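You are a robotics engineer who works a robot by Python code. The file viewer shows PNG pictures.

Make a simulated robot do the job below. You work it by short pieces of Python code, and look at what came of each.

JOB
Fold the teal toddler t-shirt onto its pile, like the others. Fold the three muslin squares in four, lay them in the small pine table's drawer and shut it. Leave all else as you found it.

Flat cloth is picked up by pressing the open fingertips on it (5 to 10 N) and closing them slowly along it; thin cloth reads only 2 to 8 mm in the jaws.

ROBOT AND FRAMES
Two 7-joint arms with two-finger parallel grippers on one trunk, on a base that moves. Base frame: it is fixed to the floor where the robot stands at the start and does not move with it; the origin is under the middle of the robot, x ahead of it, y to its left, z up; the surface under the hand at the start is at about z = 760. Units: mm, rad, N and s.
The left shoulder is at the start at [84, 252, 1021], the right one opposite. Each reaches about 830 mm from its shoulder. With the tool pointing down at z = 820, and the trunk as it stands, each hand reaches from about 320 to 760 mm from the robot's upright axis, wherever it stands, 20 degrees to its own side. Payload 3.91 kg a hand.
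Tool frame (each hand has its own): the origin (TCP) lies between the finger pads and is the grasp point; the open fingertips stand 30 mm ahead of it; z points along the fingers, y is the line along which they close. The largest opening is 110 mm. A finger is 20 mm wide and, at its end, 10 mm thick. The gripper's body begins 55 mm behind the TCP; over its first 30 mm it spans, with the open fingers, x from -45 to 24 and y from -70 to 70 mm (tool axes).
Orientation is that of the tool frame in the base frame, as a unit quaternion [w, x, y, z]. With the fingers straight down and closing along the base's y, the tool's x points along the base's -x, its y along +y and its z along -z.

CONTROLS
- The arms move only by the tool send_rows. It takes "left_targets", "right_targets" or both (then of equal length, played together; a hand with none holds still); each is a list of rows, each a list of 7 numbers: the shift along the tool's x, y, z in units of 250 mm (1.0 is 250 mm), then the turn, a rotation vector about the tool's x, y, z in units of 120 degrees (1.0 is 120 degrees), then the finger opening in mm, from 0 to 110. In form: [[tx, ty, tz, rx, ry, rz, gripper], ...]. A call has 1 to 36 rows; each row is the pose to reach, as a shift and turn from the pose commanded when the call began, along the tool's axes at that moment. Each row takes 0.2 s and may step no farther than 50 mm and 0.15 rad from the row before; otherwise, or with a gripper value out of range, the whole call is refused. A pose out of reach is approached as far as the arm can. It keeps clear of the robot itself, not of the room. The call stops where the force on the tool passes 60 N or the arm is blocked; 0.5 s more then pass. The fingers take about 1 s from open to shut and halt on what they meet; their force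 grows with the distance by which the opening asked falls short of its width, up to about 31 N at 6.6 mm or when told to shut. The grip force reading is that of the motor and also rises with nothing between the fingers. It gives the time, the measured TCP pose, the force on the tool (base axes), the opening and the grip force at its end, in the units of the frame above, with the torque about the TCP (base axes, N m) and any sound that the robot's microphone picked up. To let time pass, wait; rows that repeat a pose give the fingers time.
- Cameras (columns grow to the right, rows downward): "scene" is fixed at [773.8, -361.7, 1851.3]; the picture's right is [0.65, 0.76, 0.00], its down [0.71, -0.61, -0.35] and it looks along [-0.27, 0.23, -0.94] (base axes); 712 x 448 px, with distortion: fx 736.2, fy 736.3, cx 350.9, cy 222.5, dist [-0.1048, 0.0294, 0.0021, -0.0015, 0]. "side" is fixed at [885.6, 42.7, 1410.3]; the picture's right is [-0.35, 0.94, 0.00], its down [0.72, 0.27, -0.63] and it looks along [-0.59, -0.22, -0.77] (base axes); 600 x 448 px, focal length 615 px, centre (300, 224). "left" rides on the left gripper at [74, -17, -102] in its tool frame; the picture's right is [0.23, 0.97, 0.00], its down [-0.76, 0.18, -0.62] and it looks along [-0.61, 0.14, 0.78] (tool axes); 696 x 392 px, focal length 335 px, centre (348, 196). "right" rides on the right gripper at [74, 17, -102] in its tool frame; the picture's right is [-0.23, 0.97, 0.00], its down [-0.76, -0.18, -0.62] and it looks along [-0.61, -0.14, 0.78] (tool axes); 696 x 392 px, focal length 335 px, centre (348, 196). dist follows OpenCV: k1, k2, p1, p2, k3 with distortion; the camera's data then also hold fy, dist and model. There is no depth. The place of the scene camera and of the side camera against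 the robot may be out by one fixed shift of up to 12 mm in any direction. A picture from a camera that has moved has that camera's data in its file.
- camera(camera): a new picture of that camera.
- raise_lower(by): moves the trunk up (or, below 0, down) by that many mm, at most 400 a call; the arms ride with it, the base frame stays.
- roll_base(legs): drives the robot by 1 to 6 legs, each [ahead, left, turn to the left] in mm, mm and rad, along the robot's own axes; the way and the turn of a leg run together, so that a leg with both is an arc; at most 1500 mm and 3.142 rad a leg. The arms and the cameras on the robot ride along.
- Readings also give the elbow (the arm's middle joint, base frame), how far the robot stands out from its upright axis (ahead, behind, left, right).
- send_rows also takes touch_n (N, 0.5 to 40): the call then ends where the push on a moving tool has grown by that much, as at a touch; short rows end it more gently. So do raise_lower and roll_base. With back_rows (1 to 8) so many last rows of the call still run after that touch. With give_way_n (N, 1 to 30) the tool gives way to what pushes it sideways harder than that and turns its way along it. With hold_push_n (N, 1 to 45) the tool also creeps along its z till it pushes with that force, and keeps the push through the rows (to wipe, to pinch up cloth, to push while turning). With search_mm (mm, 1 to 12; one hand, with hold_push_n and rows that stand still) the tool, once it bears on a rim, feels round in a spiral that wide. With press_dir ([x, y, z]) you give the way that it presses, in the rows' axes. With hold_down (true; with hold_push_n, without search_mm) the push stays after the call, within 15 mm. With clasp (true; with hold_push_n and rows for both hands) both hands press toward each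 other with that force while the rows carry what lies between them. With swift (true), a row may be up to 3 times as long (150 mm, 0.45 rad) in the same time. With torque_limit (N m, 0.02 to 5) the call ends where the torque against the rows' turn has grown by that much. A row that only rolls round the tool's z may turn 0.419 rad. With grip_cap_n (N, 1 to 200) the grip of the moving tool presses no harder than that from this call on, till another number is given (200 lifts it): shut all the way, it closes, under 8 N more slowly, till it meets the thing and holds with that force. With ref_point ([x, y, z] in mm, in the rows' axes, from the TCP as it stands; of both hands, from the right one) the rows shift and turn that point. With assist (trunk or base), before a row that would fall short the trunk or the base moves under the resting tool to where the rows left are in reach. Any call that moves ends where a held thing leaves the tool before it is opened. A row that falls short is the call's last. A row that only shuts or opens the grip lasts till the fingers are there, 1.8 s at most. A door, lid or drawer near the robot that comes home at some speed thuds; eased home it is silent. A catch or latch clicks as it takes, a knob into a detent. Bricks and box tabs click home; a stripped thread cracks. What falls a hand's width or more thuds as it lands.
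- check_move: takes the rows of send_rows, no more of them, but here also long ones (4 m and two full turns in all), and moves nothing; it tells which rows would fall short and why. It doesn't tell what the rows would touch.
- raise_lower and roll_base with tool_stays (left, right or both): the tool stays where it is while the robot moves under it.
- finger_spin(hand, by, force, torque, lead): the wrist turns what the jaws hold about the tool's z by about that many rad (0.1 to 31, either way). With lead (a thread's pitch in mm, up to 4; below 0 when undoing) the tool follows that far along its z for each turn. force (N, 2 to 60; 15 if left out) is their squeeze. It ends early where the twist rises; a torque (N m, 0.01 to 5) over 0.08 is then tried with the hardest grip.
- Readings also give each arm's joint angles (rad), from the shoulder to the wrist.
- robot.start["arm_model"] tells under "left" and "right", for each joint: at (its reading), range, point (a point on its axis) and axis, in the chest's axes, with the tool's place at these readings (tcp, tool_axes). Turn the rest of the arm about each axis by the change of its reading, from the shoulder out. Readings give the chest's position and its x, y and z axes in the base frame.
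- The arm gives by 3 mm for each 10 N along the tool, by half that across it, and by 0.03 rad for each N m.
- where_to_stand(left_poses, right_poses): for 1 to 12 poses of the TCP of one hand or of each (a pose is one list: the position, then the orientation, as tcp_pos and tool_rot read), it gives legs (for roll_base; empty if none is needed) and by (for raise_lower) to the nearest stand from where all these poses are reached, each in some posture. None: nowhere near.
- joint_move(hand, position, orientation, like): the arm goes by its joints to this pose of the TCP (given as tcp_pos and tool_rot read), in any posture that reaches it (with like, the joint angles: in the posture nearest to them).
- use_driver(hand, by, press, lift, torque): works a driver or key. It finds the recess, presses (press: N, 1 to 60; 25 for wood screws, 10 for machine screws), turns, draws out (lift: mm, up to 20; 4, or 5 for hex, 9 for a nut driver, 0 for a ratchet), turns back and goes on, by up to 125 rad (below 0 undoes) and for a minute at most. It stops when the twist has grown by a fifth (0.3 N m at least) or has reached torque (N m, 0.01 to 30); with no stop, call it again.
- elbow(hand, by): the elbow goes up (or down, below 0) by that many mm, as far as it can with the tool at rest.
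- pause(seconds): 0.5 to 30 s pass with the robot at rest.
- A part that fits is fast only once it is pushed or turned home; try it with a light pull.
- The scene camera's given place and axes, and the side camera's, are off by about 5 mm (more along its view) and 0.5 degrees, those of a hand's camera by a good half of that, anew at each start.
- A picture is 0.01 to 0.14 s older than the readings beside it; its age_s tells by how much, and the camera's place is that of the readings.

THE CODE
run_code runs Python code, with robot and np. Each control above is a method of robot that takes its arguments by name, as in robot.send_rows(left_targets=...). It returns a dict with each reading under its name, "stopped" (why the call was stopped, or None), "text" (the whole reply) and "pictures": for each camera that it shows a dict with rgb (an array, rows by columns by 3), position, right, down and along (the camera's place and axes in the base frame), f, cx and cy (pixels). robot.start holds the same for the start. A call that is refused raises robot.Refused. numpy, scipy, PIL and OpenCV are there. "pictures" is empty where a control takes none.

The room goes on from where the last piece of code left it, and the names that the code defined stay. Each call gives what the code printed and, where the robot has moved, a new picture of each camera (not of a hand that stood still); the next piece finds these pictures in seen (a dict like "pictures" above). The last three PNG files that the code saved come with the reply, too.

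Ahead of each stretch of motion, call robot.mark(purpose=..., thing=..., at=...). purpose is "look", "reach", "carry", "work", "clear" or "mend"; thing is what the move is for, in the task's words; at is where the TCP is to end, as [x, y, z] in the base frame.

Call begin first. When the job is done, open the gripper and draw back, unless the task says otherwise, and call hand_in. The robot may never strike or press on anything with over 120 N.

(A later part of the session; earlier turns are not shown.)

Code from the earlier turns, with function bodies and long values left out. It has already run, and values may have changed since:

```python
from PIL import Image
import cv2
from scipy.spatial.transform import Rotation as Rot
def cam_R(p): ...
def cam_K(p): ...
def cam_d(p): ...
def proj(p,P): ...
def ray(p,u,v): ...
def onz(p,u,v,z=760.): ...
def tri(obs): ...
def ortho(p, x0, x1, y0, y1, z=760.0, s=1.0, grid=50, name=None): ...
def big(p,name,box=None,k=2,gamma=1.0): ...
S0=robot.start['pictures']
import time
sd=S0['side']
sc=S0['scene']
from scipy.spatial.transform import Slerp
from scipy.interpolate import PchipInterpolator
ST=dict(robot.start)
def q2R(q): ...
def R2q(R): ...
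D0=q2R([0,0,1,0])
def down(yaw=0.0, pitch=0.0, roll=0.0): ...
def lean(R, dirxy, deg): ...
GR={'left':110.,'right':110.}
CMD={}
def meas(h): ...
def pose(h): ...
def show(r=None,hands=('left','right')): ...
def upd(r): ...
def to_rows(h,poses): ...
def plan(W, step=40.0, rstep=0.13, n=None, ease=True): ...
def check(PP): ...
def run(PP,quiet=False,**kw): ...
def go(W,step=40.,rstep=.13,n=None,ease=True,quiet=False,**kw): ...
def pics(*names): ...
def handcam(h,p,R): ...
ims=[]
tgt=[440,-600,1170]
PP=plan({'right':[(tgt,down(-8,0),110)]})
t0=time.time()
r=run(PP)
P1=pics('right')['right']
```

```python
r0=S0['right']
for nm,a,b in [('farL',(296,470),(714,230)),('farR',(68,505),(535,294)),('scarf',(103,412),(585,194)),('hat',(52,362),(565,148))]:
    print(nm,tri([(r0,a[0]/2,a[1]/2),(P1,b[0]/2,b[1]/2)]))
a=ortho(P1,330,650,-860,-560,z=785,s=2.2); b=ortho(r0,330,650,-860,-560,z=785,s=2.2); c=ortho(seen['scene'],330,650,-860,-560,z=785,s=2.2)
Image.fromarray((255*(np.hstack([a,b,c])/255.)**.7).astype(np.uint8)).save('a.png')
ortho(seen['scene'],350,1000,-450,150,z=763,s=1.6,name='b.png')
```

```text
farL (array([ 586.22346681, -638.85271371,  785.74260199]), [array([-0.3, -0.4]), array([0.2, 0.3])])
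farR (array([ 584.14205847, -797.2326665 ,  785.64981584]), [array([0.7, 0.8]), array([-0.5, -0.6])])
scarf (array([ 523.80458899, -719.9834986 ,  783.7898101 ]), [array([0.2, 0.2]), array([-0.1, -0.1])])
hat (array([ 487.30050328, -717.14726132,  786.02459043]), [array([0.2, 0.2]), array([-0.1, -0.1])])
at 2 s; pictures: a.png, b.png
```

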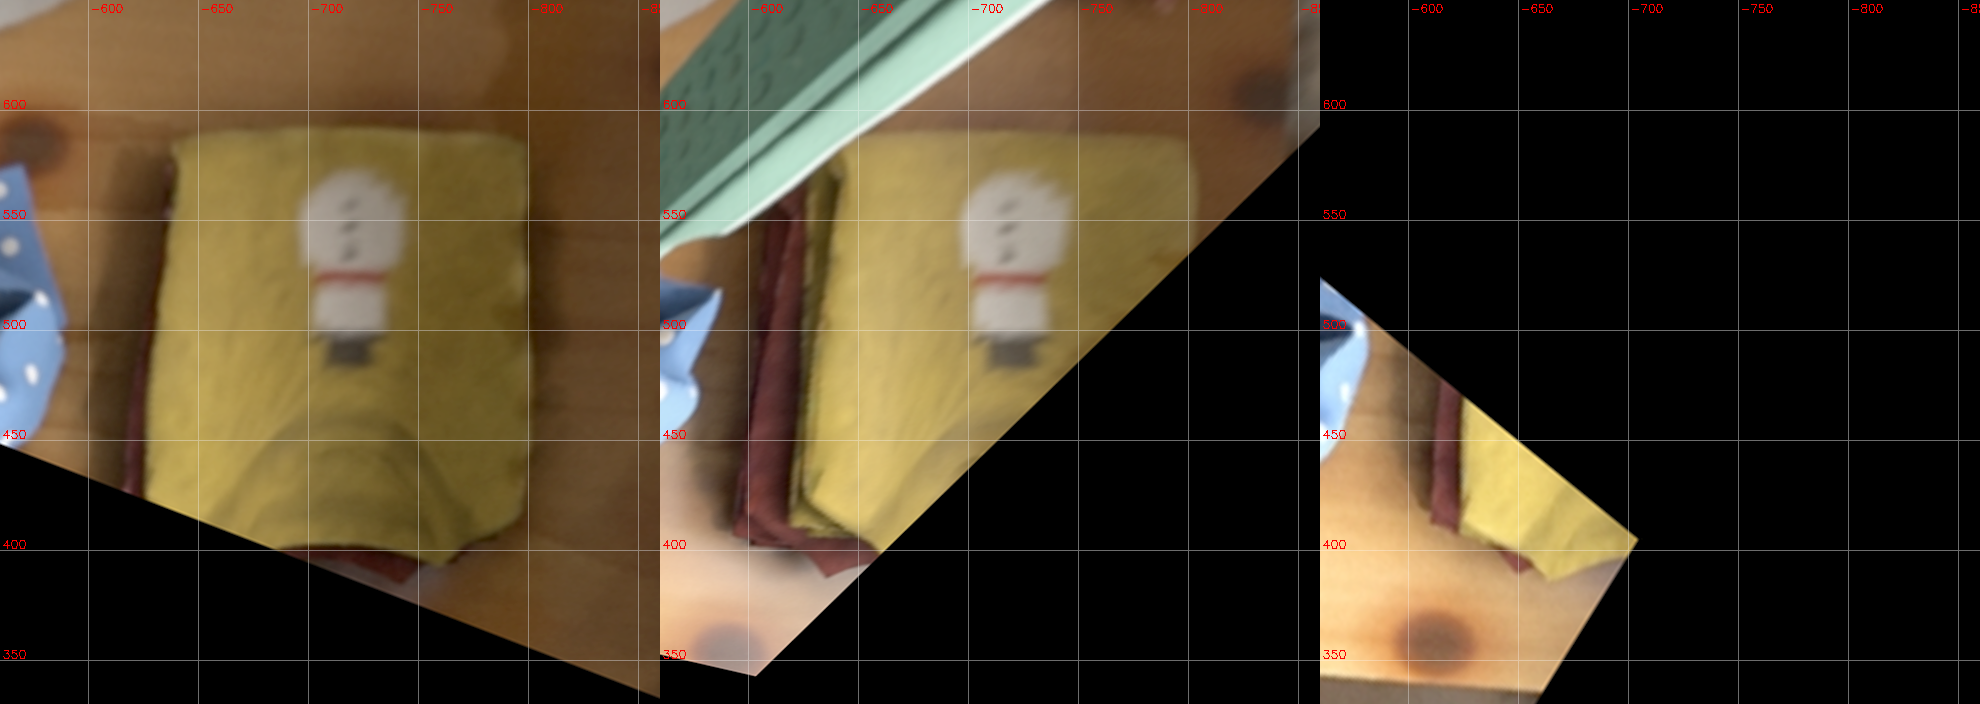

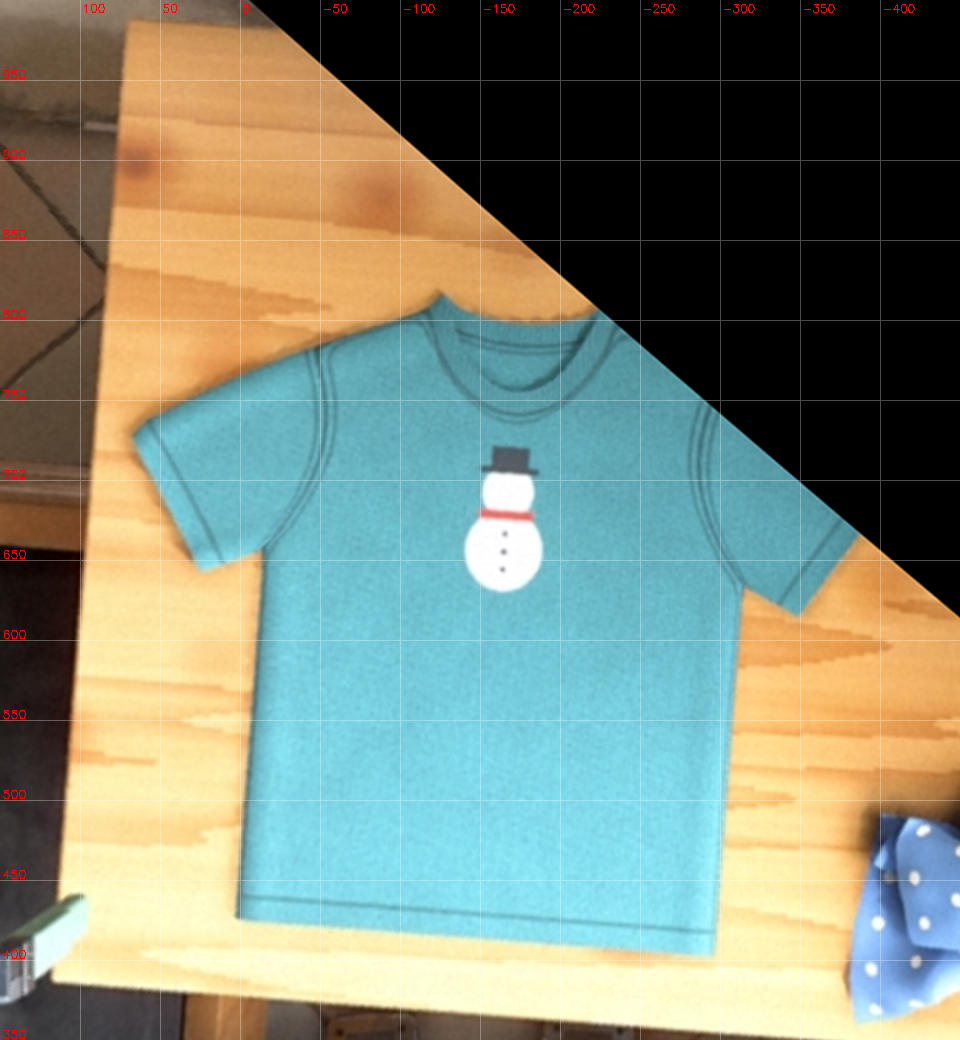

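```python
from scipy.optimize import least_squares
AM=robot.start['arm_model']
def fk(h,q):
    m=AM[h]; R=np.eye(3); t=np.zeros(3); pts=[]
    for i in range(7):
        a=np.array(m['axis'][i]); a/=np.linalg.norm(a); p=np.array(m['point'][i])
        pts.append(R@p+t)
        Ri=Rot.from_rotvec(a*(q[i]-m['at'][i])).as_matrix()
        t=t+R@(p-Ri@p); R=R@Ri
    return R@np.array(m['tcp'])+t, R@np.array(m['tool_axes']).T, np.array(pts)
def chest_now():
    return np.array(ST['chest position']), np.array(ST['chest axes']).T
def chest_at(x,y,hd):
    cp,cR=chest_now(); bx,by,bh=ST['robot x, y, heading']
    M=Rot.from_euler('z',np.radians(hd)-bh).as_matrix()
    return M@(cp-[bx,by,0])+[x,y,0], M@cR
def ik(h,p,R,ch,q0):
    cp,cR=ch; pc=cR.T@(np.asarray(p,float)-cp); Rc=cR.T@R.as_matrix()
    lo,hi=np.array(AM[h]['range']).T; lo=lo+.05; hi=hi-.05
    def f(q):
        t,M,_=fk(h,q)
        return np.r_[(t-pc),200*Rot.from_matrix(M.T@Rc).as_rotvec(),1.0*(q-q0)]
    s=least_squares(f,np.clip(q0,lo+1e-3,hi-1e-3),bounds=(lo,hi),max_nfev=60)
    e=f(s.x); t,M,pts=fk(h,s.x)
    return s.x,np.linalg.norm(e[:3]),np.linalg.norm(e[3:6])/200,(cR@pts.T).T+cp
for h in('left','right'):
    t,M,pts=fk(h,ST[h+'_joint angles']); cp,cR=chest_now()
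    W=(cR@pts.T).T+cp
    print(h,(cR@t+cp).round(),W.round().tolist(),np.linalg.norm(W[3]-W[1]),np.linalg.norm(W[5]-W[3]),np.linalg.norm(cR@t+cp-W[5]))
U=np.array([np.cos(np.radians(-4.35)),np.sin(np.radians(-4.35)),0]); V=np.array([-U[1],U[0],0]); Z=np.array([0,0,1.])
O=np.array([415,-146.5,0])
def S(u,v,z): return O+u*U+v*V+z*Z
def sim(h,poses,ch,q0=None):
    q=np.array(q0 if q0 is not None else ST[h+'_joint angles']); out=[]
    for p,R in poses:
        q,e,er,W=ik(h,p,R,ch,q); out.append((round(e),round(er,2),W[3].round().tolist(),q.round(1).tolist()))
    return out
Lp=[(S(362,85,792),down(-4.35)),(S(362,150,1100),down(-4.35,25)),(S(362,-95,800),down(-4.35,0,30))]
Rp=[(S(15,85,792),down(-4.35)),(S(15,150,1100),down(-4.35,0)),(S(15,-95,800),down(-4.35,0,30))]
for st in [(130,-100,0),(130,-150,-15),(130,-120,-25)]:
    ch=chest_at(*st); print(st)
    for o in sim('left',Lp,ch): print('  L',o)
    for o in sim('right',Rp,ch,robot.start['right_joint angles']): print('  R',o)
print(robot.where_to_stand(left_poses=[list(p)+R2q(R) for p,R in Lp],right_poses=[list(p)+R2q(R) for p,R in Rp])['text'])
```

```text
left [492.  89. 979.] [[84.0, 182.0, 1021.0], [84.0, 252.0, 1021.0], [169.0, 297.0, 1050.0], [378.0, 373.0, 1123.0], [433.0, 289.0, 1144.0], [493.0, 90.0, 1169.0], [492.0, 90.0, 1114.0]] 334.195222572621 308.6634045859215 189.9959649546699
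right [ 440. -599. 1170.] [[84.0, -182.0, 1021.0], [84.0, -252.0, 1021.0], [104.0, -325.0, 1085.0], [181.0, -491.0, 1233.0], [255.0, -540.0, 1284.0], [440.0, -600.0, 1360.0], [440.0, -600.0, 1305.0]] 334.1103519306582 308.6215743450484 189.91179851987673
(130, -100, 0)
  L (0, np.float64(0.0), [542.0, 102.0, 1013.0], [2.2, -0.1, -1.7, 0.7, 1.7, -1.5, 0.7])
  L (0, np.float64(0.0), [516.0, 192.0, 1151.0], [2.6, 0.2, -1.4, 1.1, 1.5, -1.7, 0.8])
  L (74, np.float64(0.35), [513.0, 7.0, 996.0], [2.1, -0.4, -1.6, 0.7, 1.2, -1.6, 0.9])
  R (87, np.float64(0.38), [496.0, -525.0, 980.0], [-1.1, 2.5, 1.5, 2.4, 1.4, -1.2, 1.9])
  R (125, np.float64(0.53), [406.0, -525.0, 1232.0], [-0.1, 2.5, 1.6, 2.2, 2.4, -1.0, 1.7])
  R (31, np.float64(0.15), [416.0, -611.0, 1082.0], [-0.6, 2.2, 0.9, 2.5, 1.7, -0.7, 1.3])
(130, -150, -15)
  L (0, np.float64(0.0), [597.0, 153.0, 1026.0], [2.2, 0.6, -1.7, 1.4, 1.6, -1.4, 0.9])
  L (0, np.float64(0.0), [545.0, 214.0, 1151.0], [2.7, 0.8, -1.6, 1.5, 1.6, -1.7, 0.9])
  L (7, np.float64(0.03), [527.0, -146.0, 993.0], [2.1, -0.4, -1.6, 0.2, 1.2, -1.8, 0.7])
  R (176, np.float64(0.64), [373.0, -655.0, 978.0], [-1.1, 2.5, 1.4, 2.4, 1.3, -0.9, 1.7])
  R (215, np.float64(0.75), [275.0, -629.0, 1242.0], [-0.1, 2.5, 1.6, 2.3, 2.4, -0.7, 1.5])
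  R (8, np.float64(0.03), [373.0, -655.0, 979.0], [-1.1, 2.5, 1.5, 2.4, 1.3, -1.0, 1.6])
(130, -120, -25)
  L (0, np.float64(0.0), [627.0, 174.0, 1028.0], [2.2, 0.8, -1.8, 1.5, 1.6, -1.4, 1.1])
  L (0, np.float64(0.0), [581.0, 228.0, 1135.0], [2.7, 1.0, -1.6, 1.6, 1.6, -1.8, 1.0])
  L (0, np.float64(0.0), [589.0, -111.0, 1005.0], [2.1, -0.1, -1.8, 0.6, 1.5, -1.9, 1.0])
  R (192, np.float64(0.67), [281.0, -660.0, 978.0], [-1.1, 2.5, 1.4, 2.5, 1.3, -0.9, 1.5])
  R (228, np.float64(0.76), [174.0, -610.0, 1256.0], [-0.0, 2.5, 1.6, 2.3, 2.5, -0.7, 1.3])
  R (26, np.float64(0.1), [281.0, -660.0, 979.0], [-1.1, 2.5, 1.5, 2.3, 1.5, -0.9, 1.3])
legs: None
by: None
at 2 s; pictures: scene, side
```

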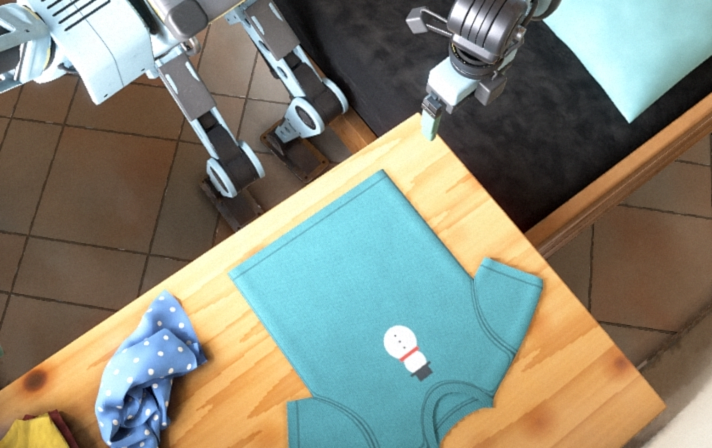

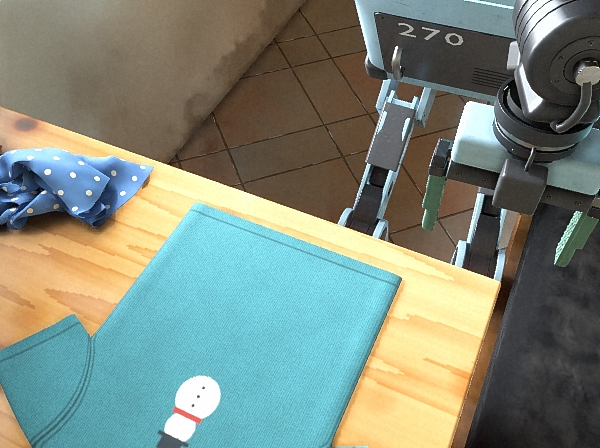

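```python
def rotm(a,t):
    K=np.array([[0,-a[2],a[1]],[a[2],0,-a[0]],[-a[1],a[0],0]]); return np.eye(3)+np.sin(t)*K+(1-np.cos(t))*K@K
def sp1(a,p,q):
    p=p-a*(a@p); q=q-a*(a@q); return np.arctan2(a@np.cross(p,q),p@q)
def euler3(a1,a2,a3,M):
    # R(a1,t1)R(a2,t2)R(a3,t3)=M
    p=a3; q=M@a3; d=a1@a2
    al=(d*(a2@p)-a1@q)/(d*d-1); be=(d*(a1@q)-a2@p)/(d*d-1); c=np.cross(a1,a2)
    g2=(1-al*al-be*be-2*al*be*d)/(c@c); out=[]
    if g2<-1e-3: return out
    for g in (np.sqrt(max(g2,0)),-np.sqrt(max(g2,0))):
        z=al*a1+be*a2+g*c; t2=sp1(a2,p,z); t1=sp1(a1,z,q)
        N=(rotm(a1,t1)@rotm(a2,t2)).T@M; x=np.cross(a3,a2); t3=sp1(a3,x,N@x); out.append((t1,t2,t3))
    return out
def wrap(x,lo,hi):
    c=(lo+hi)/2; return (x-c+np.pi)%(2*np.pi)-np.pi+c
def ikall(h,p,R,ch,nsw=48):
    m=AM[h]; A=[np.array(a)/np.linalg.norm(a) for a in m['axis']]; P=[np.array(x) for x in m['point']]; at=np.array(m['at']); lo,hi=np.array(m['range']).T
    cp,cR=ch; pc=cR.T@(np.asarray(p,float)-cp); M=cR.T@R.as_matrix()@np.linalg.inv(np.array(m['tool_axes']).T)
    w=pc+M@(P[5]-np.array(m['tcp'])); s=P[1]; d=np.linalg.norm(w-s)
    q4s=np.linspace(.2,hi[3],60); ws=np.array([P[3]+rotm(A[3],q-at[3])@(P[5]-P[3]) for q in q4s]); ds=np.linalg.norm(ws-s,axis=1)
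    if d>ds.max() or d<ds.min(): return []
    q4=np.interp(-d,-ds,q4s); R4=rotm(A[3],q4-at[3]); w0=P[3]+R4@(P[5]-P[3])-s; w0/=np.linalg.norm(w0); n=(w-s)/d
    c=np.cross(w0,n); R0=rotm(c/np.linalg.norm(c),np.arctan2(np.linalg.norm(c),w0@n)); out=[]
    for ph in np.linspace(-np.pi,np.pi,nsw,endpoint=False):
        Rs=rotm(n,ph)@R0; el=cR@(s+Rs@(P[3]-s))+cp
        for t in euler3(A[0],A[1],A[2],Rs):
            q123=wrap(at[:3]+t,lo[:3],hi[:3])
            if (q123<lo[:3]).any() or (q123>hi[:3]).any(): continue
            for t2 in euler3(A[4],A[5],A[6],(Rs@R4).T@M):
                q=np.r_[q123,q4,wrap(at[4:]+t2,lo[4:],hi[4:])]
                mg=np.minimum(q-lo,hi-q).min()
                if mg>0: out.append((mg,q,el))
    return out
def best(h,p,R,ch,br1=True,wr=None,zmin=900):
    L=[o for o in ikall(h,p,R,ch) if (br1 is None or (o[1][1]<1.5)==br1) and o[2][2]>zmin and (wr is None or np.sign(o[1][5])==wr)]
    if not L: return None
    o=max(L,key=lambda o:min(o[0],.4)-1e-4*abs(o[2][2]-1080)); return round(float(o[0]),2),o[1].round(2).tolist(),o[2].round().tolist()
ch=chest_now()
print(best('left',*meas('left'),ch), best('right',*meas('right'),ch), best('right',*meas('right'),ch,False))
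for st in [(130,-100,0),(130,-150,-15),(130,-60,-15),(100,-80,-25)]:
    ch=chest_at(*st); print(st)
    for p,R in Lp: print('  L',best('left',p,R,ch))
    for p,R in Rp: print('  R',best('right',p,R,ch))
```

```text
(0.35, [2.61, 0.45, -1.69, 1.72, 1.98, -1.59, 1.25], [368.0, 372.0, 1150.0]) (0.05, [2.92, 0.19, 1.54, 0.89, -2.24, -1.92, -1.07], [319.0, -343.0, 1239.0]) (0.13, [0.32, 2.39, 0.15, 0.89, 2.34, -1.88, -0.23], [181.0, -476.0, 1248.0])
(130, -100, 0)
  L (0.35, [2.12, -0.05, -1.61, 0.72, 1.56, -1.51, 0.7], [542.0, 103.0, 1002.0])
  L (0.35, [2.56, 0.21, -1.4, 1.07, -1.67, 1.66, -2.36], [517.0, 191.0, 1149.0])
  L None
  R (0.41, [2.37, 0.04, -1.83, 2.1, 1.61, -1.25, 2.11], [540.0, -338.0, 1077.0])
  R (0.2, [2.74, -0.1, -1.25, 1.54, 2.14, -1.8, 1.88], [484.0, -291.0, 1204.0])
  R None
(130, -150, -15)
  L (0.5, [2.4, 0.55, -2.07, 1.36, 1.85, -1.25, 0.91], [596.0, 139.0, 1072.0])
  L (0.29, [2.66, 0.77, -1.52, 1.5, -1.6, 1.72, -2.25], [549.0, 213.0, 1143.0])
  L None
  R (0.09, [2.02, -0.31, -1.6, 1.73, 1.43, -1.61, 1.85], [470.0, -370.0, 973.0])
  R None
  R (0.12, [2.42, 0.49, -2.02, 2.4, 1.37, -0.67, 1.76], [399.0, -622.0, 1082.0])
(130, -60, -15)
  L (0.42, [2.4, 0.28, -2.15, 1.16, 2.0, -1.21, 0.92], [602.0, 142.0, 1079.0])
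  L (0.31, [2.64, 0.54, -1.52, 1.38, -1.61, 1.7, -2.14], [570.0, 233.0, 1156.0])
  L None
  R (0.36, [2.07, -0.04, -1.62, 2.0, 1.45, -1.58, 1.86], [472.0, -369.0, 983.0])
  R (0.17, [2.8, -0.22, -1.27, 1.45, 2.17, -1.76, 1.63], [413.0, -296.0, 1215.0])
  R (0.08, [2.47, 0.82, -2.12, 2.43, 1.59, -0.69, 1.32], [316.0, -607.0, 1077.0])
(100, -80, -25)
  L (0.5, [2.39, 0.63, -2.07, 1.32, 1.84, -1.26, 0.96], [608.0, 151.0, 1067.0])
  L (0.24, [2.66, 0.83, -1.52, 1.48, -1.65, 1.77, -2.18], [572.0, 224.0, 1137.0])
  L None
  R (0.13, [2.02, -0.27, -1.58, 1.7, 1.42, -1.62, 1.61], [396.0, -369.0, 971.0])
  R None
  R (0.35, [2.4, 0.49, -2.0, 2.16, 1.79, -0.7, 1.14], [284.0, -592.0, 1078.0])
at 2 s; pictures: none, as the robot has not moved
```

```python
def mg(h,p,Rs,ch,zmin=930):
    b=-1
    for R in Rs:
        L=[o[0] for o in ikall(h,p,R,ch,20) if o[1][1]<1.5 and o[2][2]>zmin and o[1][5]<0 and (o[1][2]<0)==(h=='left')]
        if L: b=max(b,max(L))
    return round(float(b),2)
far=[(S(362,85,792),[down(-4.35,0),down(-4.35,20)]),(S(362,110,1070),[down(-4.35,30)]),(S(362,-90,795),[down(-4.35,0),down(-4.35,25)]),(S(295,215,792),[down(-4.35,0),down(-4.35,20)]),(S(295,-45,800),[down(-4.35,10)])]
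near=[(S(15,85,792),[down(-4.35,0),down(-4.35,-15)]),(S(15,110,1070),[down(-4.35,0),down(-4.35,0,25),down(-4.35,0,-25)]),(S(15,-90,795),[down(-4.35,0),down(-4.35,-15)]),(S(15,138,792),[down(-4.35,0),down(-4.35,-15)]),(S(15,30,800),[down(-4.35,0)])]
res=[]
t0=time.time()
for x in (70,110):
  for y in (-30,-90,-150):
    for hd in (-20,-10,0,10,20):
        ch=chest_at(x,y,hd)
        for fh,nh in (('left','right'),('right','left')):
            if (fh=='left' and hd>0) or (fh=='right' and hd<0): continue
            m=[mg(fh,p,R,ch) for p,R in far]+[mg(nh,p,R,ch) for p,R in near]
            res.append((min(m),np.mean(m),x,y,hd,fh,m))
res.sort(key=lambda r:(-r[0],-r[1]))
for r in res[:10]: print(r)
print(time.time()-t0)
```

```text
(-1.0, np.float64(0.10200000000000001), 70, -150, 20, 'right', [0.05, 0.02, 0.06, 0.03, -1.0, 0.51, 0.43, 0.02, 0.53, 0.37])
(-1.0, np.float64(-0.08599999999999998), 70, -90, 10, 'right', [0.15, -1.0, 0.05, -1.0, -1.0, 0.53, 0.46, 0.02, 0.56, 0.37])
(-1.0, np.float64(-0.12000000000000002), 70, -30, 10, 'right', [0.05, 0.03, 0.14, -1.0, -1.0, 0.37, 0.51, -1.0, 0.5, 0.2])
(-1.0, np.float64(-0.12700000000000003), 70, -90, 20, 'right', [0.04, -1.0, 0.15, -1.0, 0.02, 0.35, 0.49, -1.0, 0.49, 0.19])
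(-1.0, np.float64(-0.16499999999999998), 70, -30, 20, 'right', [0.05, -1.0, 0.27, -1.0, 0.09, 0.18, 0.42, -1.0, 0.33, 0.01])
(-1.0, np.float64(-0.172), 110, -30, 20, 'right', [0.03, -1.0, 0.18, -1.0, 0.07, 0.19, 0.45, -1.0, 0.34, 0.02])
(-1.0, np.float64(-0.174), 70, -90, 0, 'right', [-1.0, -1.0, 0.11, -1.0, -1.0, 0.55, 0.42, 0.21, 0.46, 0.51])
(-1.0, np.float64(-0.174), 70, -150, 10, 'right', [-1.0, -1.0, 0.04, -1.0, -1.0, 0.56, 0.4, 0.2, 0.54, 0.52])
(-1.0, np.float64(-0.18200000000000002), 70, -30, 0, 'right', [-1.0, -1.0, 0.18, -1.0, -1.0, 0.54, 0.47, 0.03, 0.58, 0.38])
(-1.0, np.float64(-0.19699999999999998), 70, -150, -20, 'left', [0.71, 0.39, 0.69, 0.66, 0.58, -1.0, -1.0, -1.0, -1.0, -1.0])
4.7661261558532715
at 2 s; pictures: none, as the robot has not moved
```

```python
def mg(h,p,Rs,ch,zmin=930):
    b=-1
    for R in Rs:
        L=[o[0] for o in ikall(h,p,R,ch,24) if o[1][1]<1.5 and o[2][2]>zmin and o[1][5]<0 and o[1][2]<0]
        if L: b=max(b,max(L))
    return round(float(b),2)
res=[]
for x in (40,70,100):
  for y in (0,-50,-100,-150):
    for hd in (-20,-10,0,10,20):
        ch=chest_at(x,y,hd)
        for fh,nh in (('left','right'),('right','left')):
            if (fh=='left' and hd>0) or (fh=='right' and hd<0): continue
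            m=[mg(fh,p,R,ch) for p,R in far]+[mg(nh,p,R,ch) for p,R in near]
            res.append((min(m),round(np.mean(m),2),x,y,hd,fh,m))
res.sort(key=lambda r:(-r[0],-r[1]))
for r in res[:16]: print(r)
```

```text
(0.19, np.float64(0.44), 100, -100, -10, 'left', [0.71, 0.4, 0.28, 0.72, 0.49, 0.35, 0.43, 0.37, 0.19, 0.47])
(0.18, np.float64(0.44), 70, -100, -10, 'left', [0.73, 0.42, 0.18, 0.74, 0.43, 0.34, 0.43, 0.48, 0.18, 0.5])
(0.18, np.float64(0.44), 100, 0, -20, 'left', [0.66, 0.38, 0.18, 0.65, 0.45, 0.45, 0.48, 0.47, 0.3, 0.43])
(0.15, np.float64(0.45), 100, -50, -20, 'left', [0.67, 0.37, 0.43, 0.59, 0.59, 0.31, 0.41, 0.5, 0.15, 0.47])
(0.14, np.float64(0.46), 70, -50, -20, 'left', [0.69, 0.4, 0.37, 0.69, 0.57, 0.3, 0.39, 0.61, 0.14, 0.46])
(0.14, np.float64(0.45), 100, -150, 10, 'right', [0.54, 0.37, 0.76, 0.14, 0.66, 0.5, 0.46, 0.19, 0.43, 0.42])
(0.12, np.float64(0.44), 40, -50, -20, 'left', [0.71, 0.42, 0.19, 0.71, 0.54, 0.28, 0.36, 0.58, 0.12, 0.44])
(0.12, np.float64(0.41), 100, -150, 0, 'left', [0.62, 0.41, 0.12, 0.77, 0.35, 0.39, 0.46, 0.28, 0.24, 0.46])
(0.09, np.float64(0.45), 70, -50, 0, 'right', [0.43, 0.28, 0.8, 0.12, 0.69, 0.6, 0.5, 0.09, 0.53, 0.44])
(0.08, np.float64(0.45), 100, -50, 0, 'right', [0.52, 0.4, 0.78, 0.21, 0.69, 0.55, 0.44, 0.08, 0.44, 0.42])
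(0.05, np.float64(0.48), 70, -100, 10, 'right', [0.63, 0.39, 0.79, 0.29, 0.67, 0.53, 0.49, 0.05, 0.56, 0.41])
(0.05, np.float64(0.46), 40, -100, 10, 'right', [0.54, 0.37, 0.81, 0.19, 0.67, 0.55, 0.47, 0.05, 0.56, 0.4])
(0.04, np.float64(0.48), 100, -100, 10, 'right', [0.68, 0.37, 0.77, 0.35, 0.66, 0.54, 0.5, 0.04, 0.51, 0.4])
(0.03, np.float64(0.42), 100, -150, -10, 'left', [0.72, 0.4, 0.47, 0.7, 0.61, 0.2, 0.3, 0.45, 0.03, 0.34])
(0.02, np.float64(0.48), 70, -150, 20, 'right', [0.7, 0.38, 0.74, 0.45, 0.64, 0.51, 0.47, 0.02, 0.55, 0.37])
(0.02, np.float64(0.48), 100, -150, 20, 'right', [0.68, 0.35, 0.7, 0.48, 0.64, 0.49, 0.49, 0.02, 0.54, 0.38])
at 2 s; pictures: none, as the robot has not moved
```

```python
YW=-4.35
def tipat(u,v,h,R):  # TCP so that the fingertip centre is at (u,v), h above the table
    return S(u,v,760+h)-30*R.apply([0,0,1])
keys=[(85,0,0,0),(110,120,15,10),(215,315,40,25),(190,280,38,25),(110,190,30,18),(20,100,20,10),(-85,8,10,5)]
for st in [(90,-80,-13),(90,-60,-15),(100,-60,-18),(100,-90,-15)]:
    ch=chest_at(*st); print(st)
    print('  L',[mg('left',tipat(357,v,h,down(YW,pt,ro)),[down(YW,pt,ro)],ch) for v,h,ro,pt in keys])
    print('  R',[mg('right',tipat(17,v,h,down(YW,0,ro)),[down(YW,0,ro)],ch) for v,h,ro,pt in keys])
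ch=chest_at(90,-70,-15)
for v,h,ro,pt in keys: print(best('right',tipat(17,v,h,down(YW,0,ro)),down(YW,0,ro),ch,wr=-1), best('left',tipat(357,v,h,down(YW,pt,ro)),down(YW,pt,ro),ch,wr=-1))
print(best('right',[420,-200,950],down(10),chest_now(),wr=-1))
```

```text
(90, -80, -13)
  L [0.62, 0.41, 0.14, 0.18, 0.29, 0.28, -1.0]
  R [0.33, 0.44, 0.32, 0.39, 0.51, 0.33, 0.23]
(90, -60, -15)
  L [0.62, 0.41, 0.12, 0.16, 0.28, 0.27, -1.0]
  R [0.36, 0.47, 0.34, 0.4, 0.5, 0.34, 0.25]
(100, -60, -18)
  L [0.64, 0.37, 0.09, 0.14, 0.27, 0.39, -1.0]
  R [0.31, 0.41, 0.3, 0.38, 0.51, 0.35, 0.26]
(100, -90, -15)
  L [0.64, 0.38, 0.11, 0.16, 0.29, 0.4, -1.0]
  R [0.28, 0.38, 0.27, 0.37, 0.52, 0.35, 0.24]
(0.34, [2.07, -0.07, -1.61, 1.84, 1.46, -1.57, 1.73], [433.0, -372.0, 984.0]) (0.45, [2.34, 0.24, -2.12, 0.96, 2.01, -1.27, 0.79], [564.0, 119.0, 1060.0])
(0.43, [2.36, 0.03, -1.5, 1.91, 1.73, -1.32, 1.71], [424.0, -403.0, 1083.0]) (0.45, [2.51, 0.27, -1.98, 1.11, 1.71, -1.56, 0.98], [553.0, 127.0, 1116.0])
(0.35, [2.58, -0.05, -1.26, 1.64, 1.97, -1.11, 1.63], [405.0, -370.0, 1160.0]) (0.12, [2.82, 0.28, -2.08, 1.14, 1.49, -1.88, 0.92], [512.0, 145.0, 1204.0])
(0.4, [2.48, -0.0, -1.26, 1.75, 1.88, -1.15, 1.67], [414.0, -390.0, 1131.0]) (0.17, [2.77, 0.26, -2.08, 1.17, 1.51, -1.84, 1.01], [519.0, 135.0, 1193.0])
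(0.52, [2.35, 0.18, -1.35, 1.99, 1.78, -1.21, 1.68], [410.0, -451.0, 1084.0]) (0.3, [2.67, 0.08, -2.19, 1.03, 1.75, -1.66, 1.02], [525.0, 74.0, 1164.0])
(0.35, [2.34, 0.37, -1.58, 2.16, 1.72, -1.18, 1.6], [384.0, -508.0, 1074.0]) (0.31, [2.37, -0.09, -1.95, 0.66, 1.65, -1.66, 0.91], [532.0, 9.0, 1074.0])
(0.26, [2.35, 0.56, -1.88, 2.26, 1.57, -1.14, 1.49], [348.0, -560.0, 1063.0]) None
(0.33, [2.64, 0.86, -1.71, 2.14, 1.94, -1.59, 1.09], [301.0, -484.0, 1124.0])
at 2 s; pictures: none, as the robot has not moved
```

```python
def jmove(h,p,R,like=None):
    kw=dict(hand=h,position=[float(x) for x in p],orientation=R2q(R))
    if like is not None: kw['like']=[float(x) for x in like]
    r=upd(robot.joint_move(**kw)); CMD.pop(h,None); show(r,[h]); return r
def base_to(x,y,hd,**kw):
    bx,by,bh=ST['robot x, y, heading']; th=np.radians(hd)-bh
    d=Rot.from_euler('z',-(bh+th/2)).apply([x-bx,y-by,0])/np.sinc(th/2/np.pi)
    r=upd(robot.roll_base(legs=[[float(d[0]),float(d[1]),float(th)]],**kw)); CMD.clear(); show(r); return r
robot.mark(purpose='reach',thing='teal toddler t-shirt',at=[450,-380,950])
jmove('right',[420,-200,950],down(10),[2.55,0.85,-1.65,2.14,1.88,-1.62,1.1])
base_to(100,-80,-15)
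```

```text
t 7.9 stopped: None base [2.6, 2.9, 0.0] out [540.0, 320.0, 430.0, 550.0] chest [67.5, -0.1, 1031.3]
  right pos [420.0, -199.6, 950.0] z [-0. -0. -1.] y [-0.18  0.98  0.  ] F [-0.1, 0.0, 0.0] w 110.0 g 0.0 elb [310.0, -484.9, 1099.0] q [2.51, 0.86, -1.57, 2.14, 1.9, -1.67, 1.12]
t 9.5 stopped: None base [95.4, -83.9, -0.259] out [540.0, 320.0, 430.0, 550.0] chest [162.0, -101.0, 1031.1]
  left pos [595.0, -124.1, 979.7] z [-0. -0. -1.] y [ 0.25  0.97 -0.  ] F [0.2, -0.1, -0.1] w 110.0 g 0.0 elb [557.9, 180.0, 1123.2] q [2.51, 0.46, -1.55, 1.72, 1.9, -1.69, 1.28]
  right pos [450.8, -384.9, 950.0] z [-0.  0. -1.] y [ 0.08  1.   -0.  ] F [0.2, -0.1, 0.0] w 110.0 g 0.1 elb [271.0, -632.0, 1099.0] q [2.51, 0.86, -1.56, 2.14, 1.9, -1.67, 1.12]
at 10 s; pictures: scene, right, left, side
```

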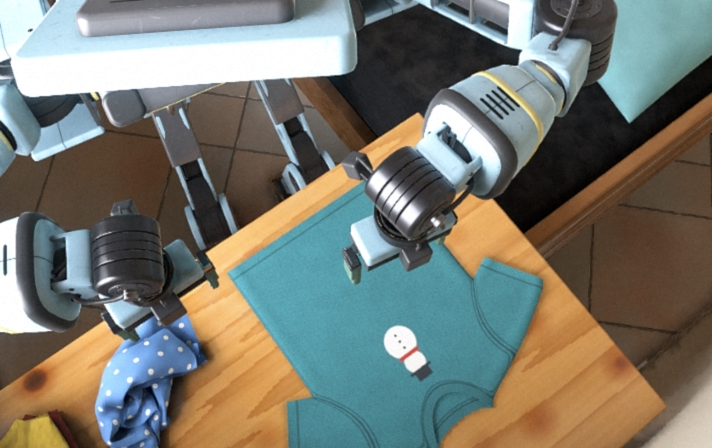

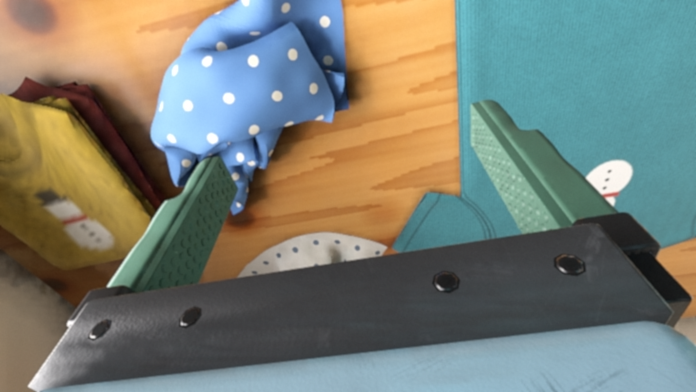

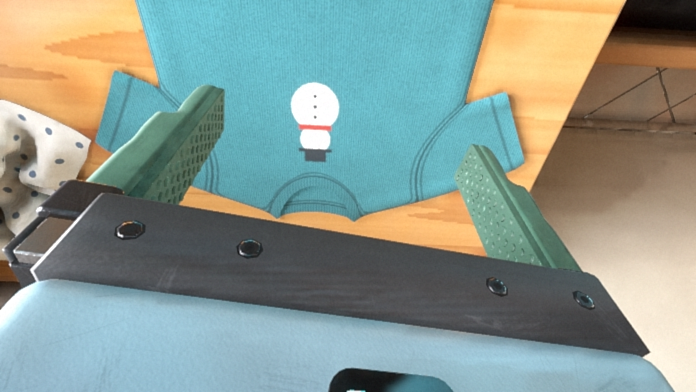

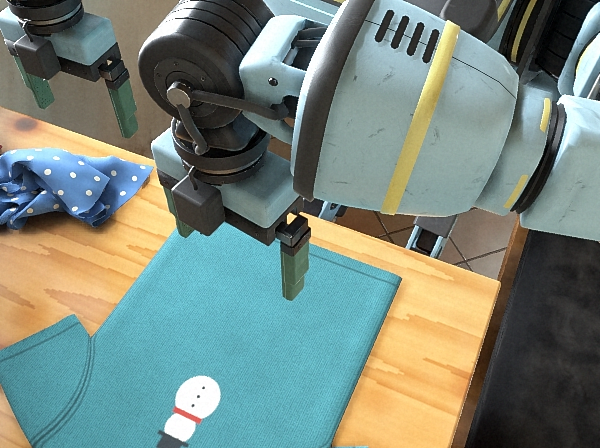

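```python
a=ortho(seen['left'],550,880,-430,120,z=763,s=1.6); b=ortho(S0['scene'],550,880,-430,120,z=763,s=1.6)
Image.fromarray(np.vstack([a,b])).save('a.png')
Rg=down(YW)
gL=S(357,85,803); gR=S(17,85,803)
PP=plan({'left':[(gL+[-20,0,70],Rg,60),(gL,Rg,50)],'right':[(gR+[0,-30,70],Rg,60),(gR,Rg,50)]})
print(len(PP['left']),check(PP))
```

```text
12 every row is in reach
at 10 s; pictures: scene, side, a.png
```

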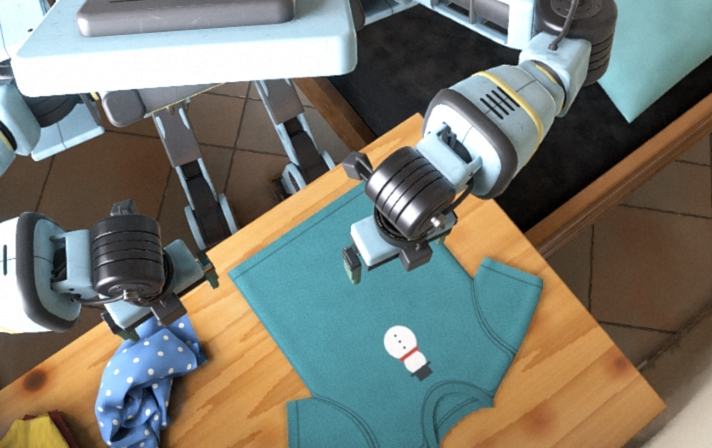

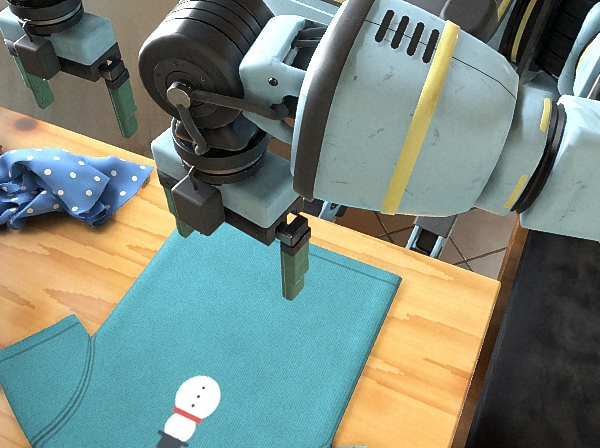

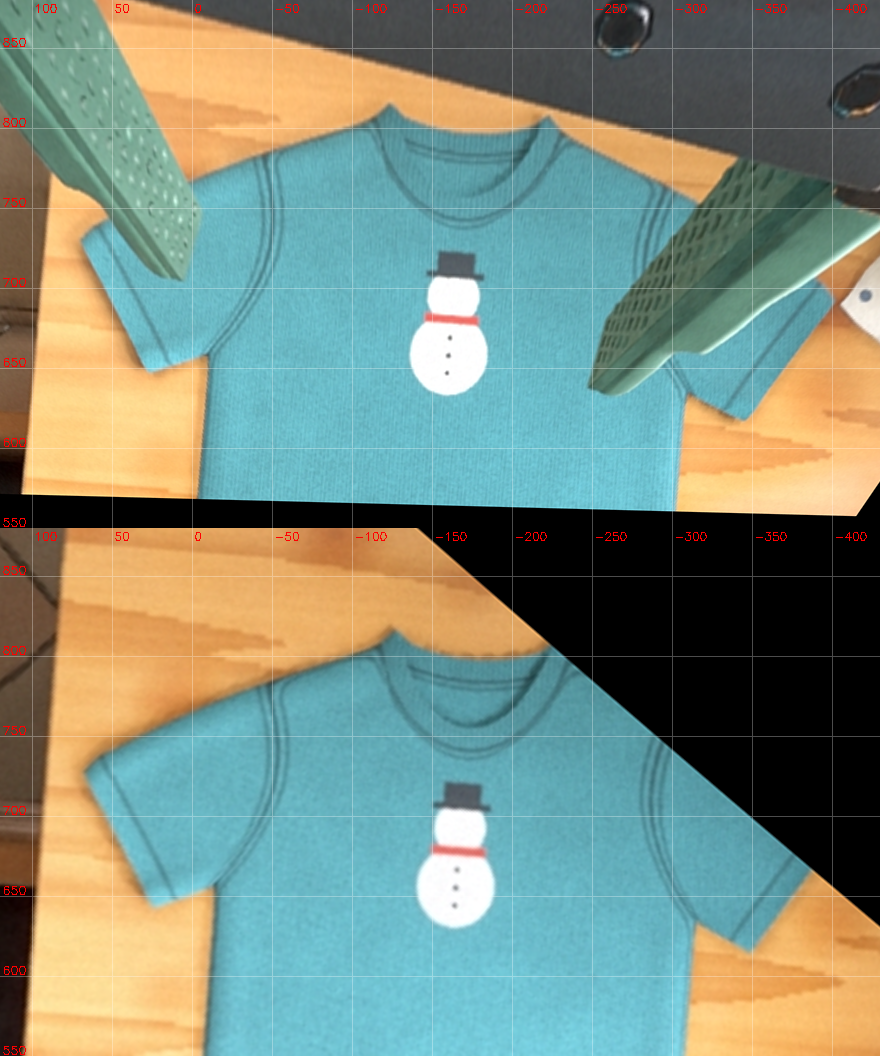

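```python
O=np.array([417,-144.5,0])
gL=S(356,85,802); gR=S(16,85,802)
PP=plan({'left':[(gL+[-20,0,70],Rg,60),(gL,Rg,50)],'right':[(gR+[0,-30,70],Rg,60),(gR,Rg,50)]})
robot.mark(purpose='reach',thing='teal toddler t-shirt',at=gL.tolist())
run(PP)
```

```text
t 12.7 stopped: None base [95.7, -84.2, -0.26] out [710.0, 320.0, 410.0, 310.0] chest [161.8, -100.9, 1032.2]
  left pos [779.4, -86.6, 801.5] z [-0. -0. -1.] y [ 0.07  1.   -0.  ] F [0.0, 0.0, -0.1] w 49.0 g 0.0 elb [576.9, 143.9, 1023.0] q [2.19, 0.37, -1.72, 1.06, 1.66, -1.46, 0.87]
  right pos [439.4, -60.7, 802.3] z [-0. -0. -1.] y [ 0.08  1.   -0.  ] F [-0.2, -0.1, 0.2] w 49.0 g 0.0 elb [443.0, -360.0, 1068.1] q [2.34, -0.14, -1.77, 1.84, 1.68, -1.31, 1.76]
   left joints allow a turn about the tool's z of: [3.84, -2.094] | right joints allow a turn about the tool's z of: [1.222, -4.712]
at 13 s; pictures: scene, right, left, side
```

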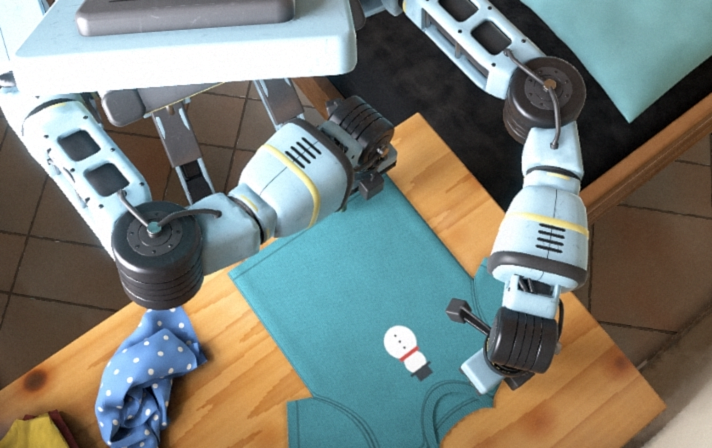

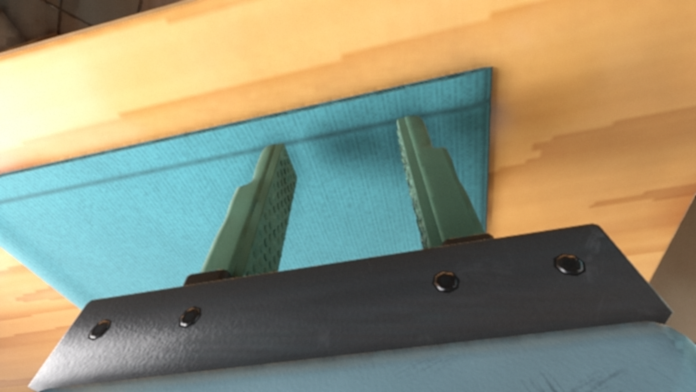

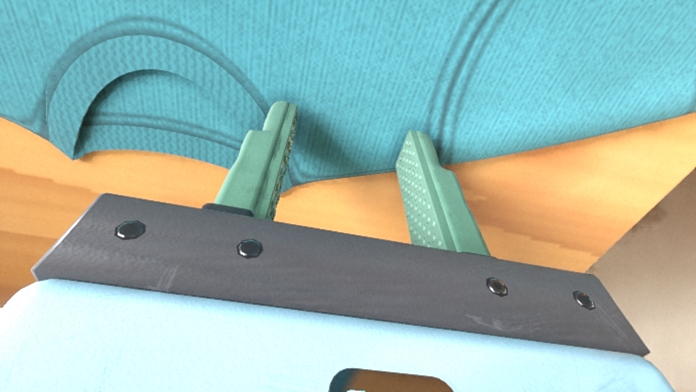

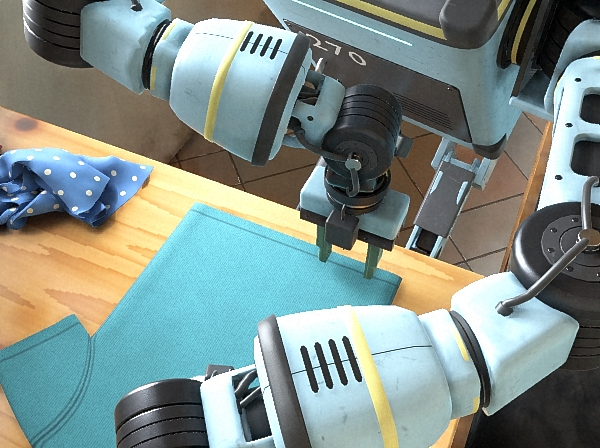

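```python
def pinch(hands,f=7.,nwait=8,nclose=12,to=0.,shift=None):
    kw={}
    for h in hands:
        g0=GR[h]; rows=[[0,0,0,0,0,0,g0]]*nwait
        for i in range(1,nclose+1):
            s=(shift or {}).get(h,0)*i/nclose/250.
            rows=rows+[[0,float(s),0,0,0,0,float(g0+(to-g0)*i/nclose)]]
        rows=rows+[rows[-1]]*1
        kw[h+'_targets']=rows
    r=upd(robot.send_rows(**kw,hold_push_n=f))
    for h in hands: GR[h]=to; CMD.pop(h,None)
    show(r,hands); return r
robot.mark(purpose='reach',thing='teal toddler t-shirt',at=S(356,85,792).tolist())
pinch(['left','right'])
```

```text
t 19.5 stopped: None base [95.7, -84.2, -0.26] out [710.0, 320.0, 410.0, 320.0] chest [161.0, -100.7, 1032.3]
  left pos [778.8, -87.2, 795.4] z [-0. -0. -1.] y [ 0.08  1.   -0.  ] F [-1.6, -0.2, 6.6] w 3.6 g 31.0 elb [577.0, 143.0, 1017.8] q [2.18, 0.36, -1.71, 1.05, 1.65, -1.46, 0.87]
  right pos [439.6, -60.1, 790.2] z [-0.  0. -1.] y [0.08 1.   0.  ] F [0.9, -1.0, 7.0] w 4.0 g 31.2 elb [445.0, -359.0, 1059.0] q [2.31, -0.14, -1.79, 1.83, 1.65, -1.3, 1.76]
   left joints allow a turn about the tool's z of: [3.84, -2.094] | right joints allow a turn about the tool's z of: [1.222, -4.712]
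at 20 s; pictures: scene, right, left, side
```

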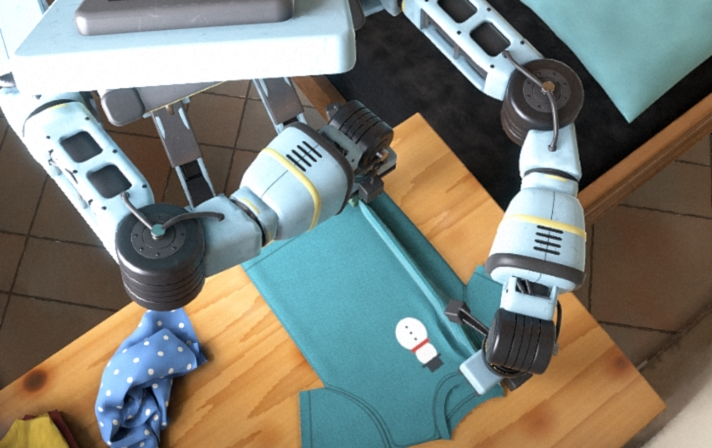

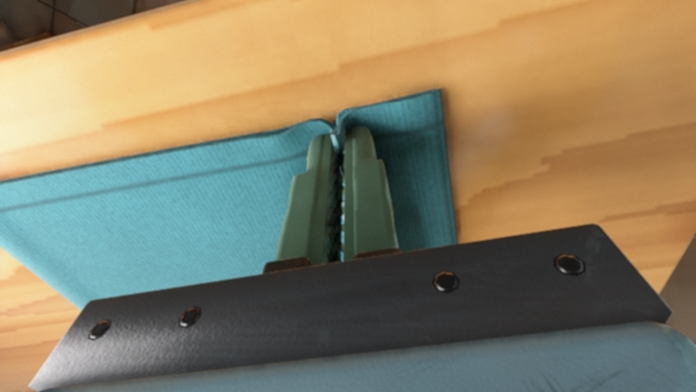

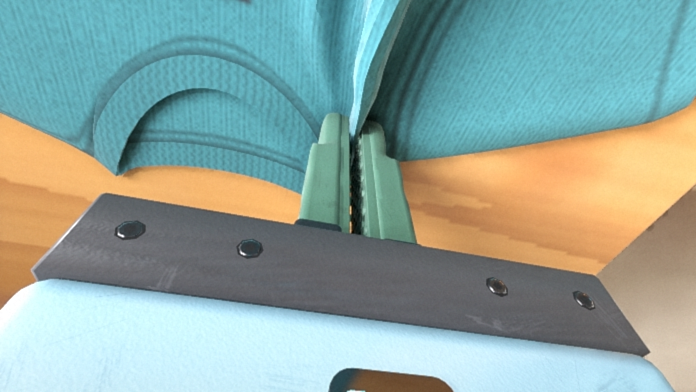

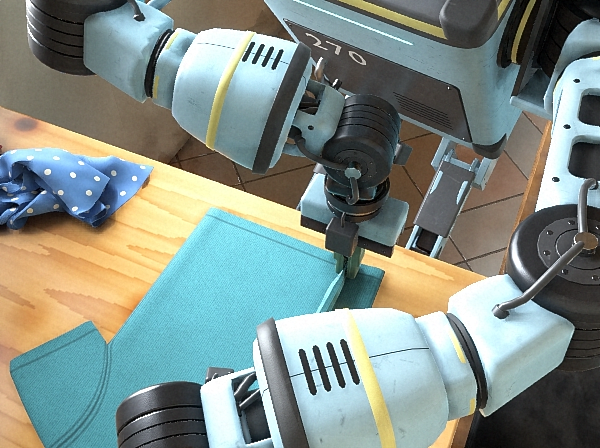

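```python
DZ={'left':4.,'right':0.}
def tip(h,u,v,ht,R,d=22.):
    return S(u,v,760+DZ[h]+ht+(30-d))-d*R.apply([0,0,1])
def both(keys,uL=354,uR=16):
    W={'left':[],'right':[]}
    for v,ht,ro,pt in keys:
        RL=down(YW,pt,ro); RR=down(YW,0,ro)
        W['left'].append((tip('left',uL,v,ht,RL),RL,0)); W['right'].append((tip('right',uR,v,ht,RR),RR,0))
    return W
up=[(88,50,5,4),(125,170,20,15),(215,312,38,25)]
dn=[(190,282,36,25),(110,195,30,22),(20,105,20,22),(-75,18,8,22),(-88,6,5,22)]
PP=plan(both(up+dn),step=35); print(check(PP))
PP=plan(both(up),step=32)
robot.mark(purpose='work',thing='teal toddler t-shirt',at=PP['left'][-1][0].tolist())
run(PP)
```

```text
right hand would fall short: row 6, 7, 8, 9, 10, 11, 12, 13, 14, 15, 16 (row 6: the arm would meet the robot's body; short by 14.0 mm and 0.035 rad; another posture of the arm reaches the last pose; with assist the robot looks for a place from which the rows are in reach)
t 21.6 stopped: None base [95.7, -84.2, -0.26] out [680.0, 320.0, 420.0, 310.0] chest [162.3, -100.9, 1031.2]
  left pos [772.8, -50.6, 965.8] z [ 0.28  0.34 -0.9 ] y [-0.03  0.94  0.35] F [-1.1, 0.4, -0.4] w 3.6 g 31.1 elb [560.9, 149.0, 1123.0] q [2.52, 0.37, -1.8, 1.26, 1.49, -1.77, 1.06]
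  right pos [441.6, -33.6, 943.2] z [ 0.03  0.31 -0.95] y [0.07 0.95 0.31] F [0.7, -0.1, -0.3] w 4.0 g 31.5 elb [431.1, -401.1, 1106.8] q [2.43, -0.0, -1.46, 1.88, 1.8, -1.28, 1.73]
   right hand out of reach, approached as far as the arm can: row 7 (row 7: the arm would meet the robot's body; short by 22.0 mm and 0.052 rad) | left joints allow a turn about the tool's z of: [4.014, -1.92] | right joints allow a turn about the tool's z of: [0.0, -4.712]
at 22 s; pictures: scene, right, left, side
```

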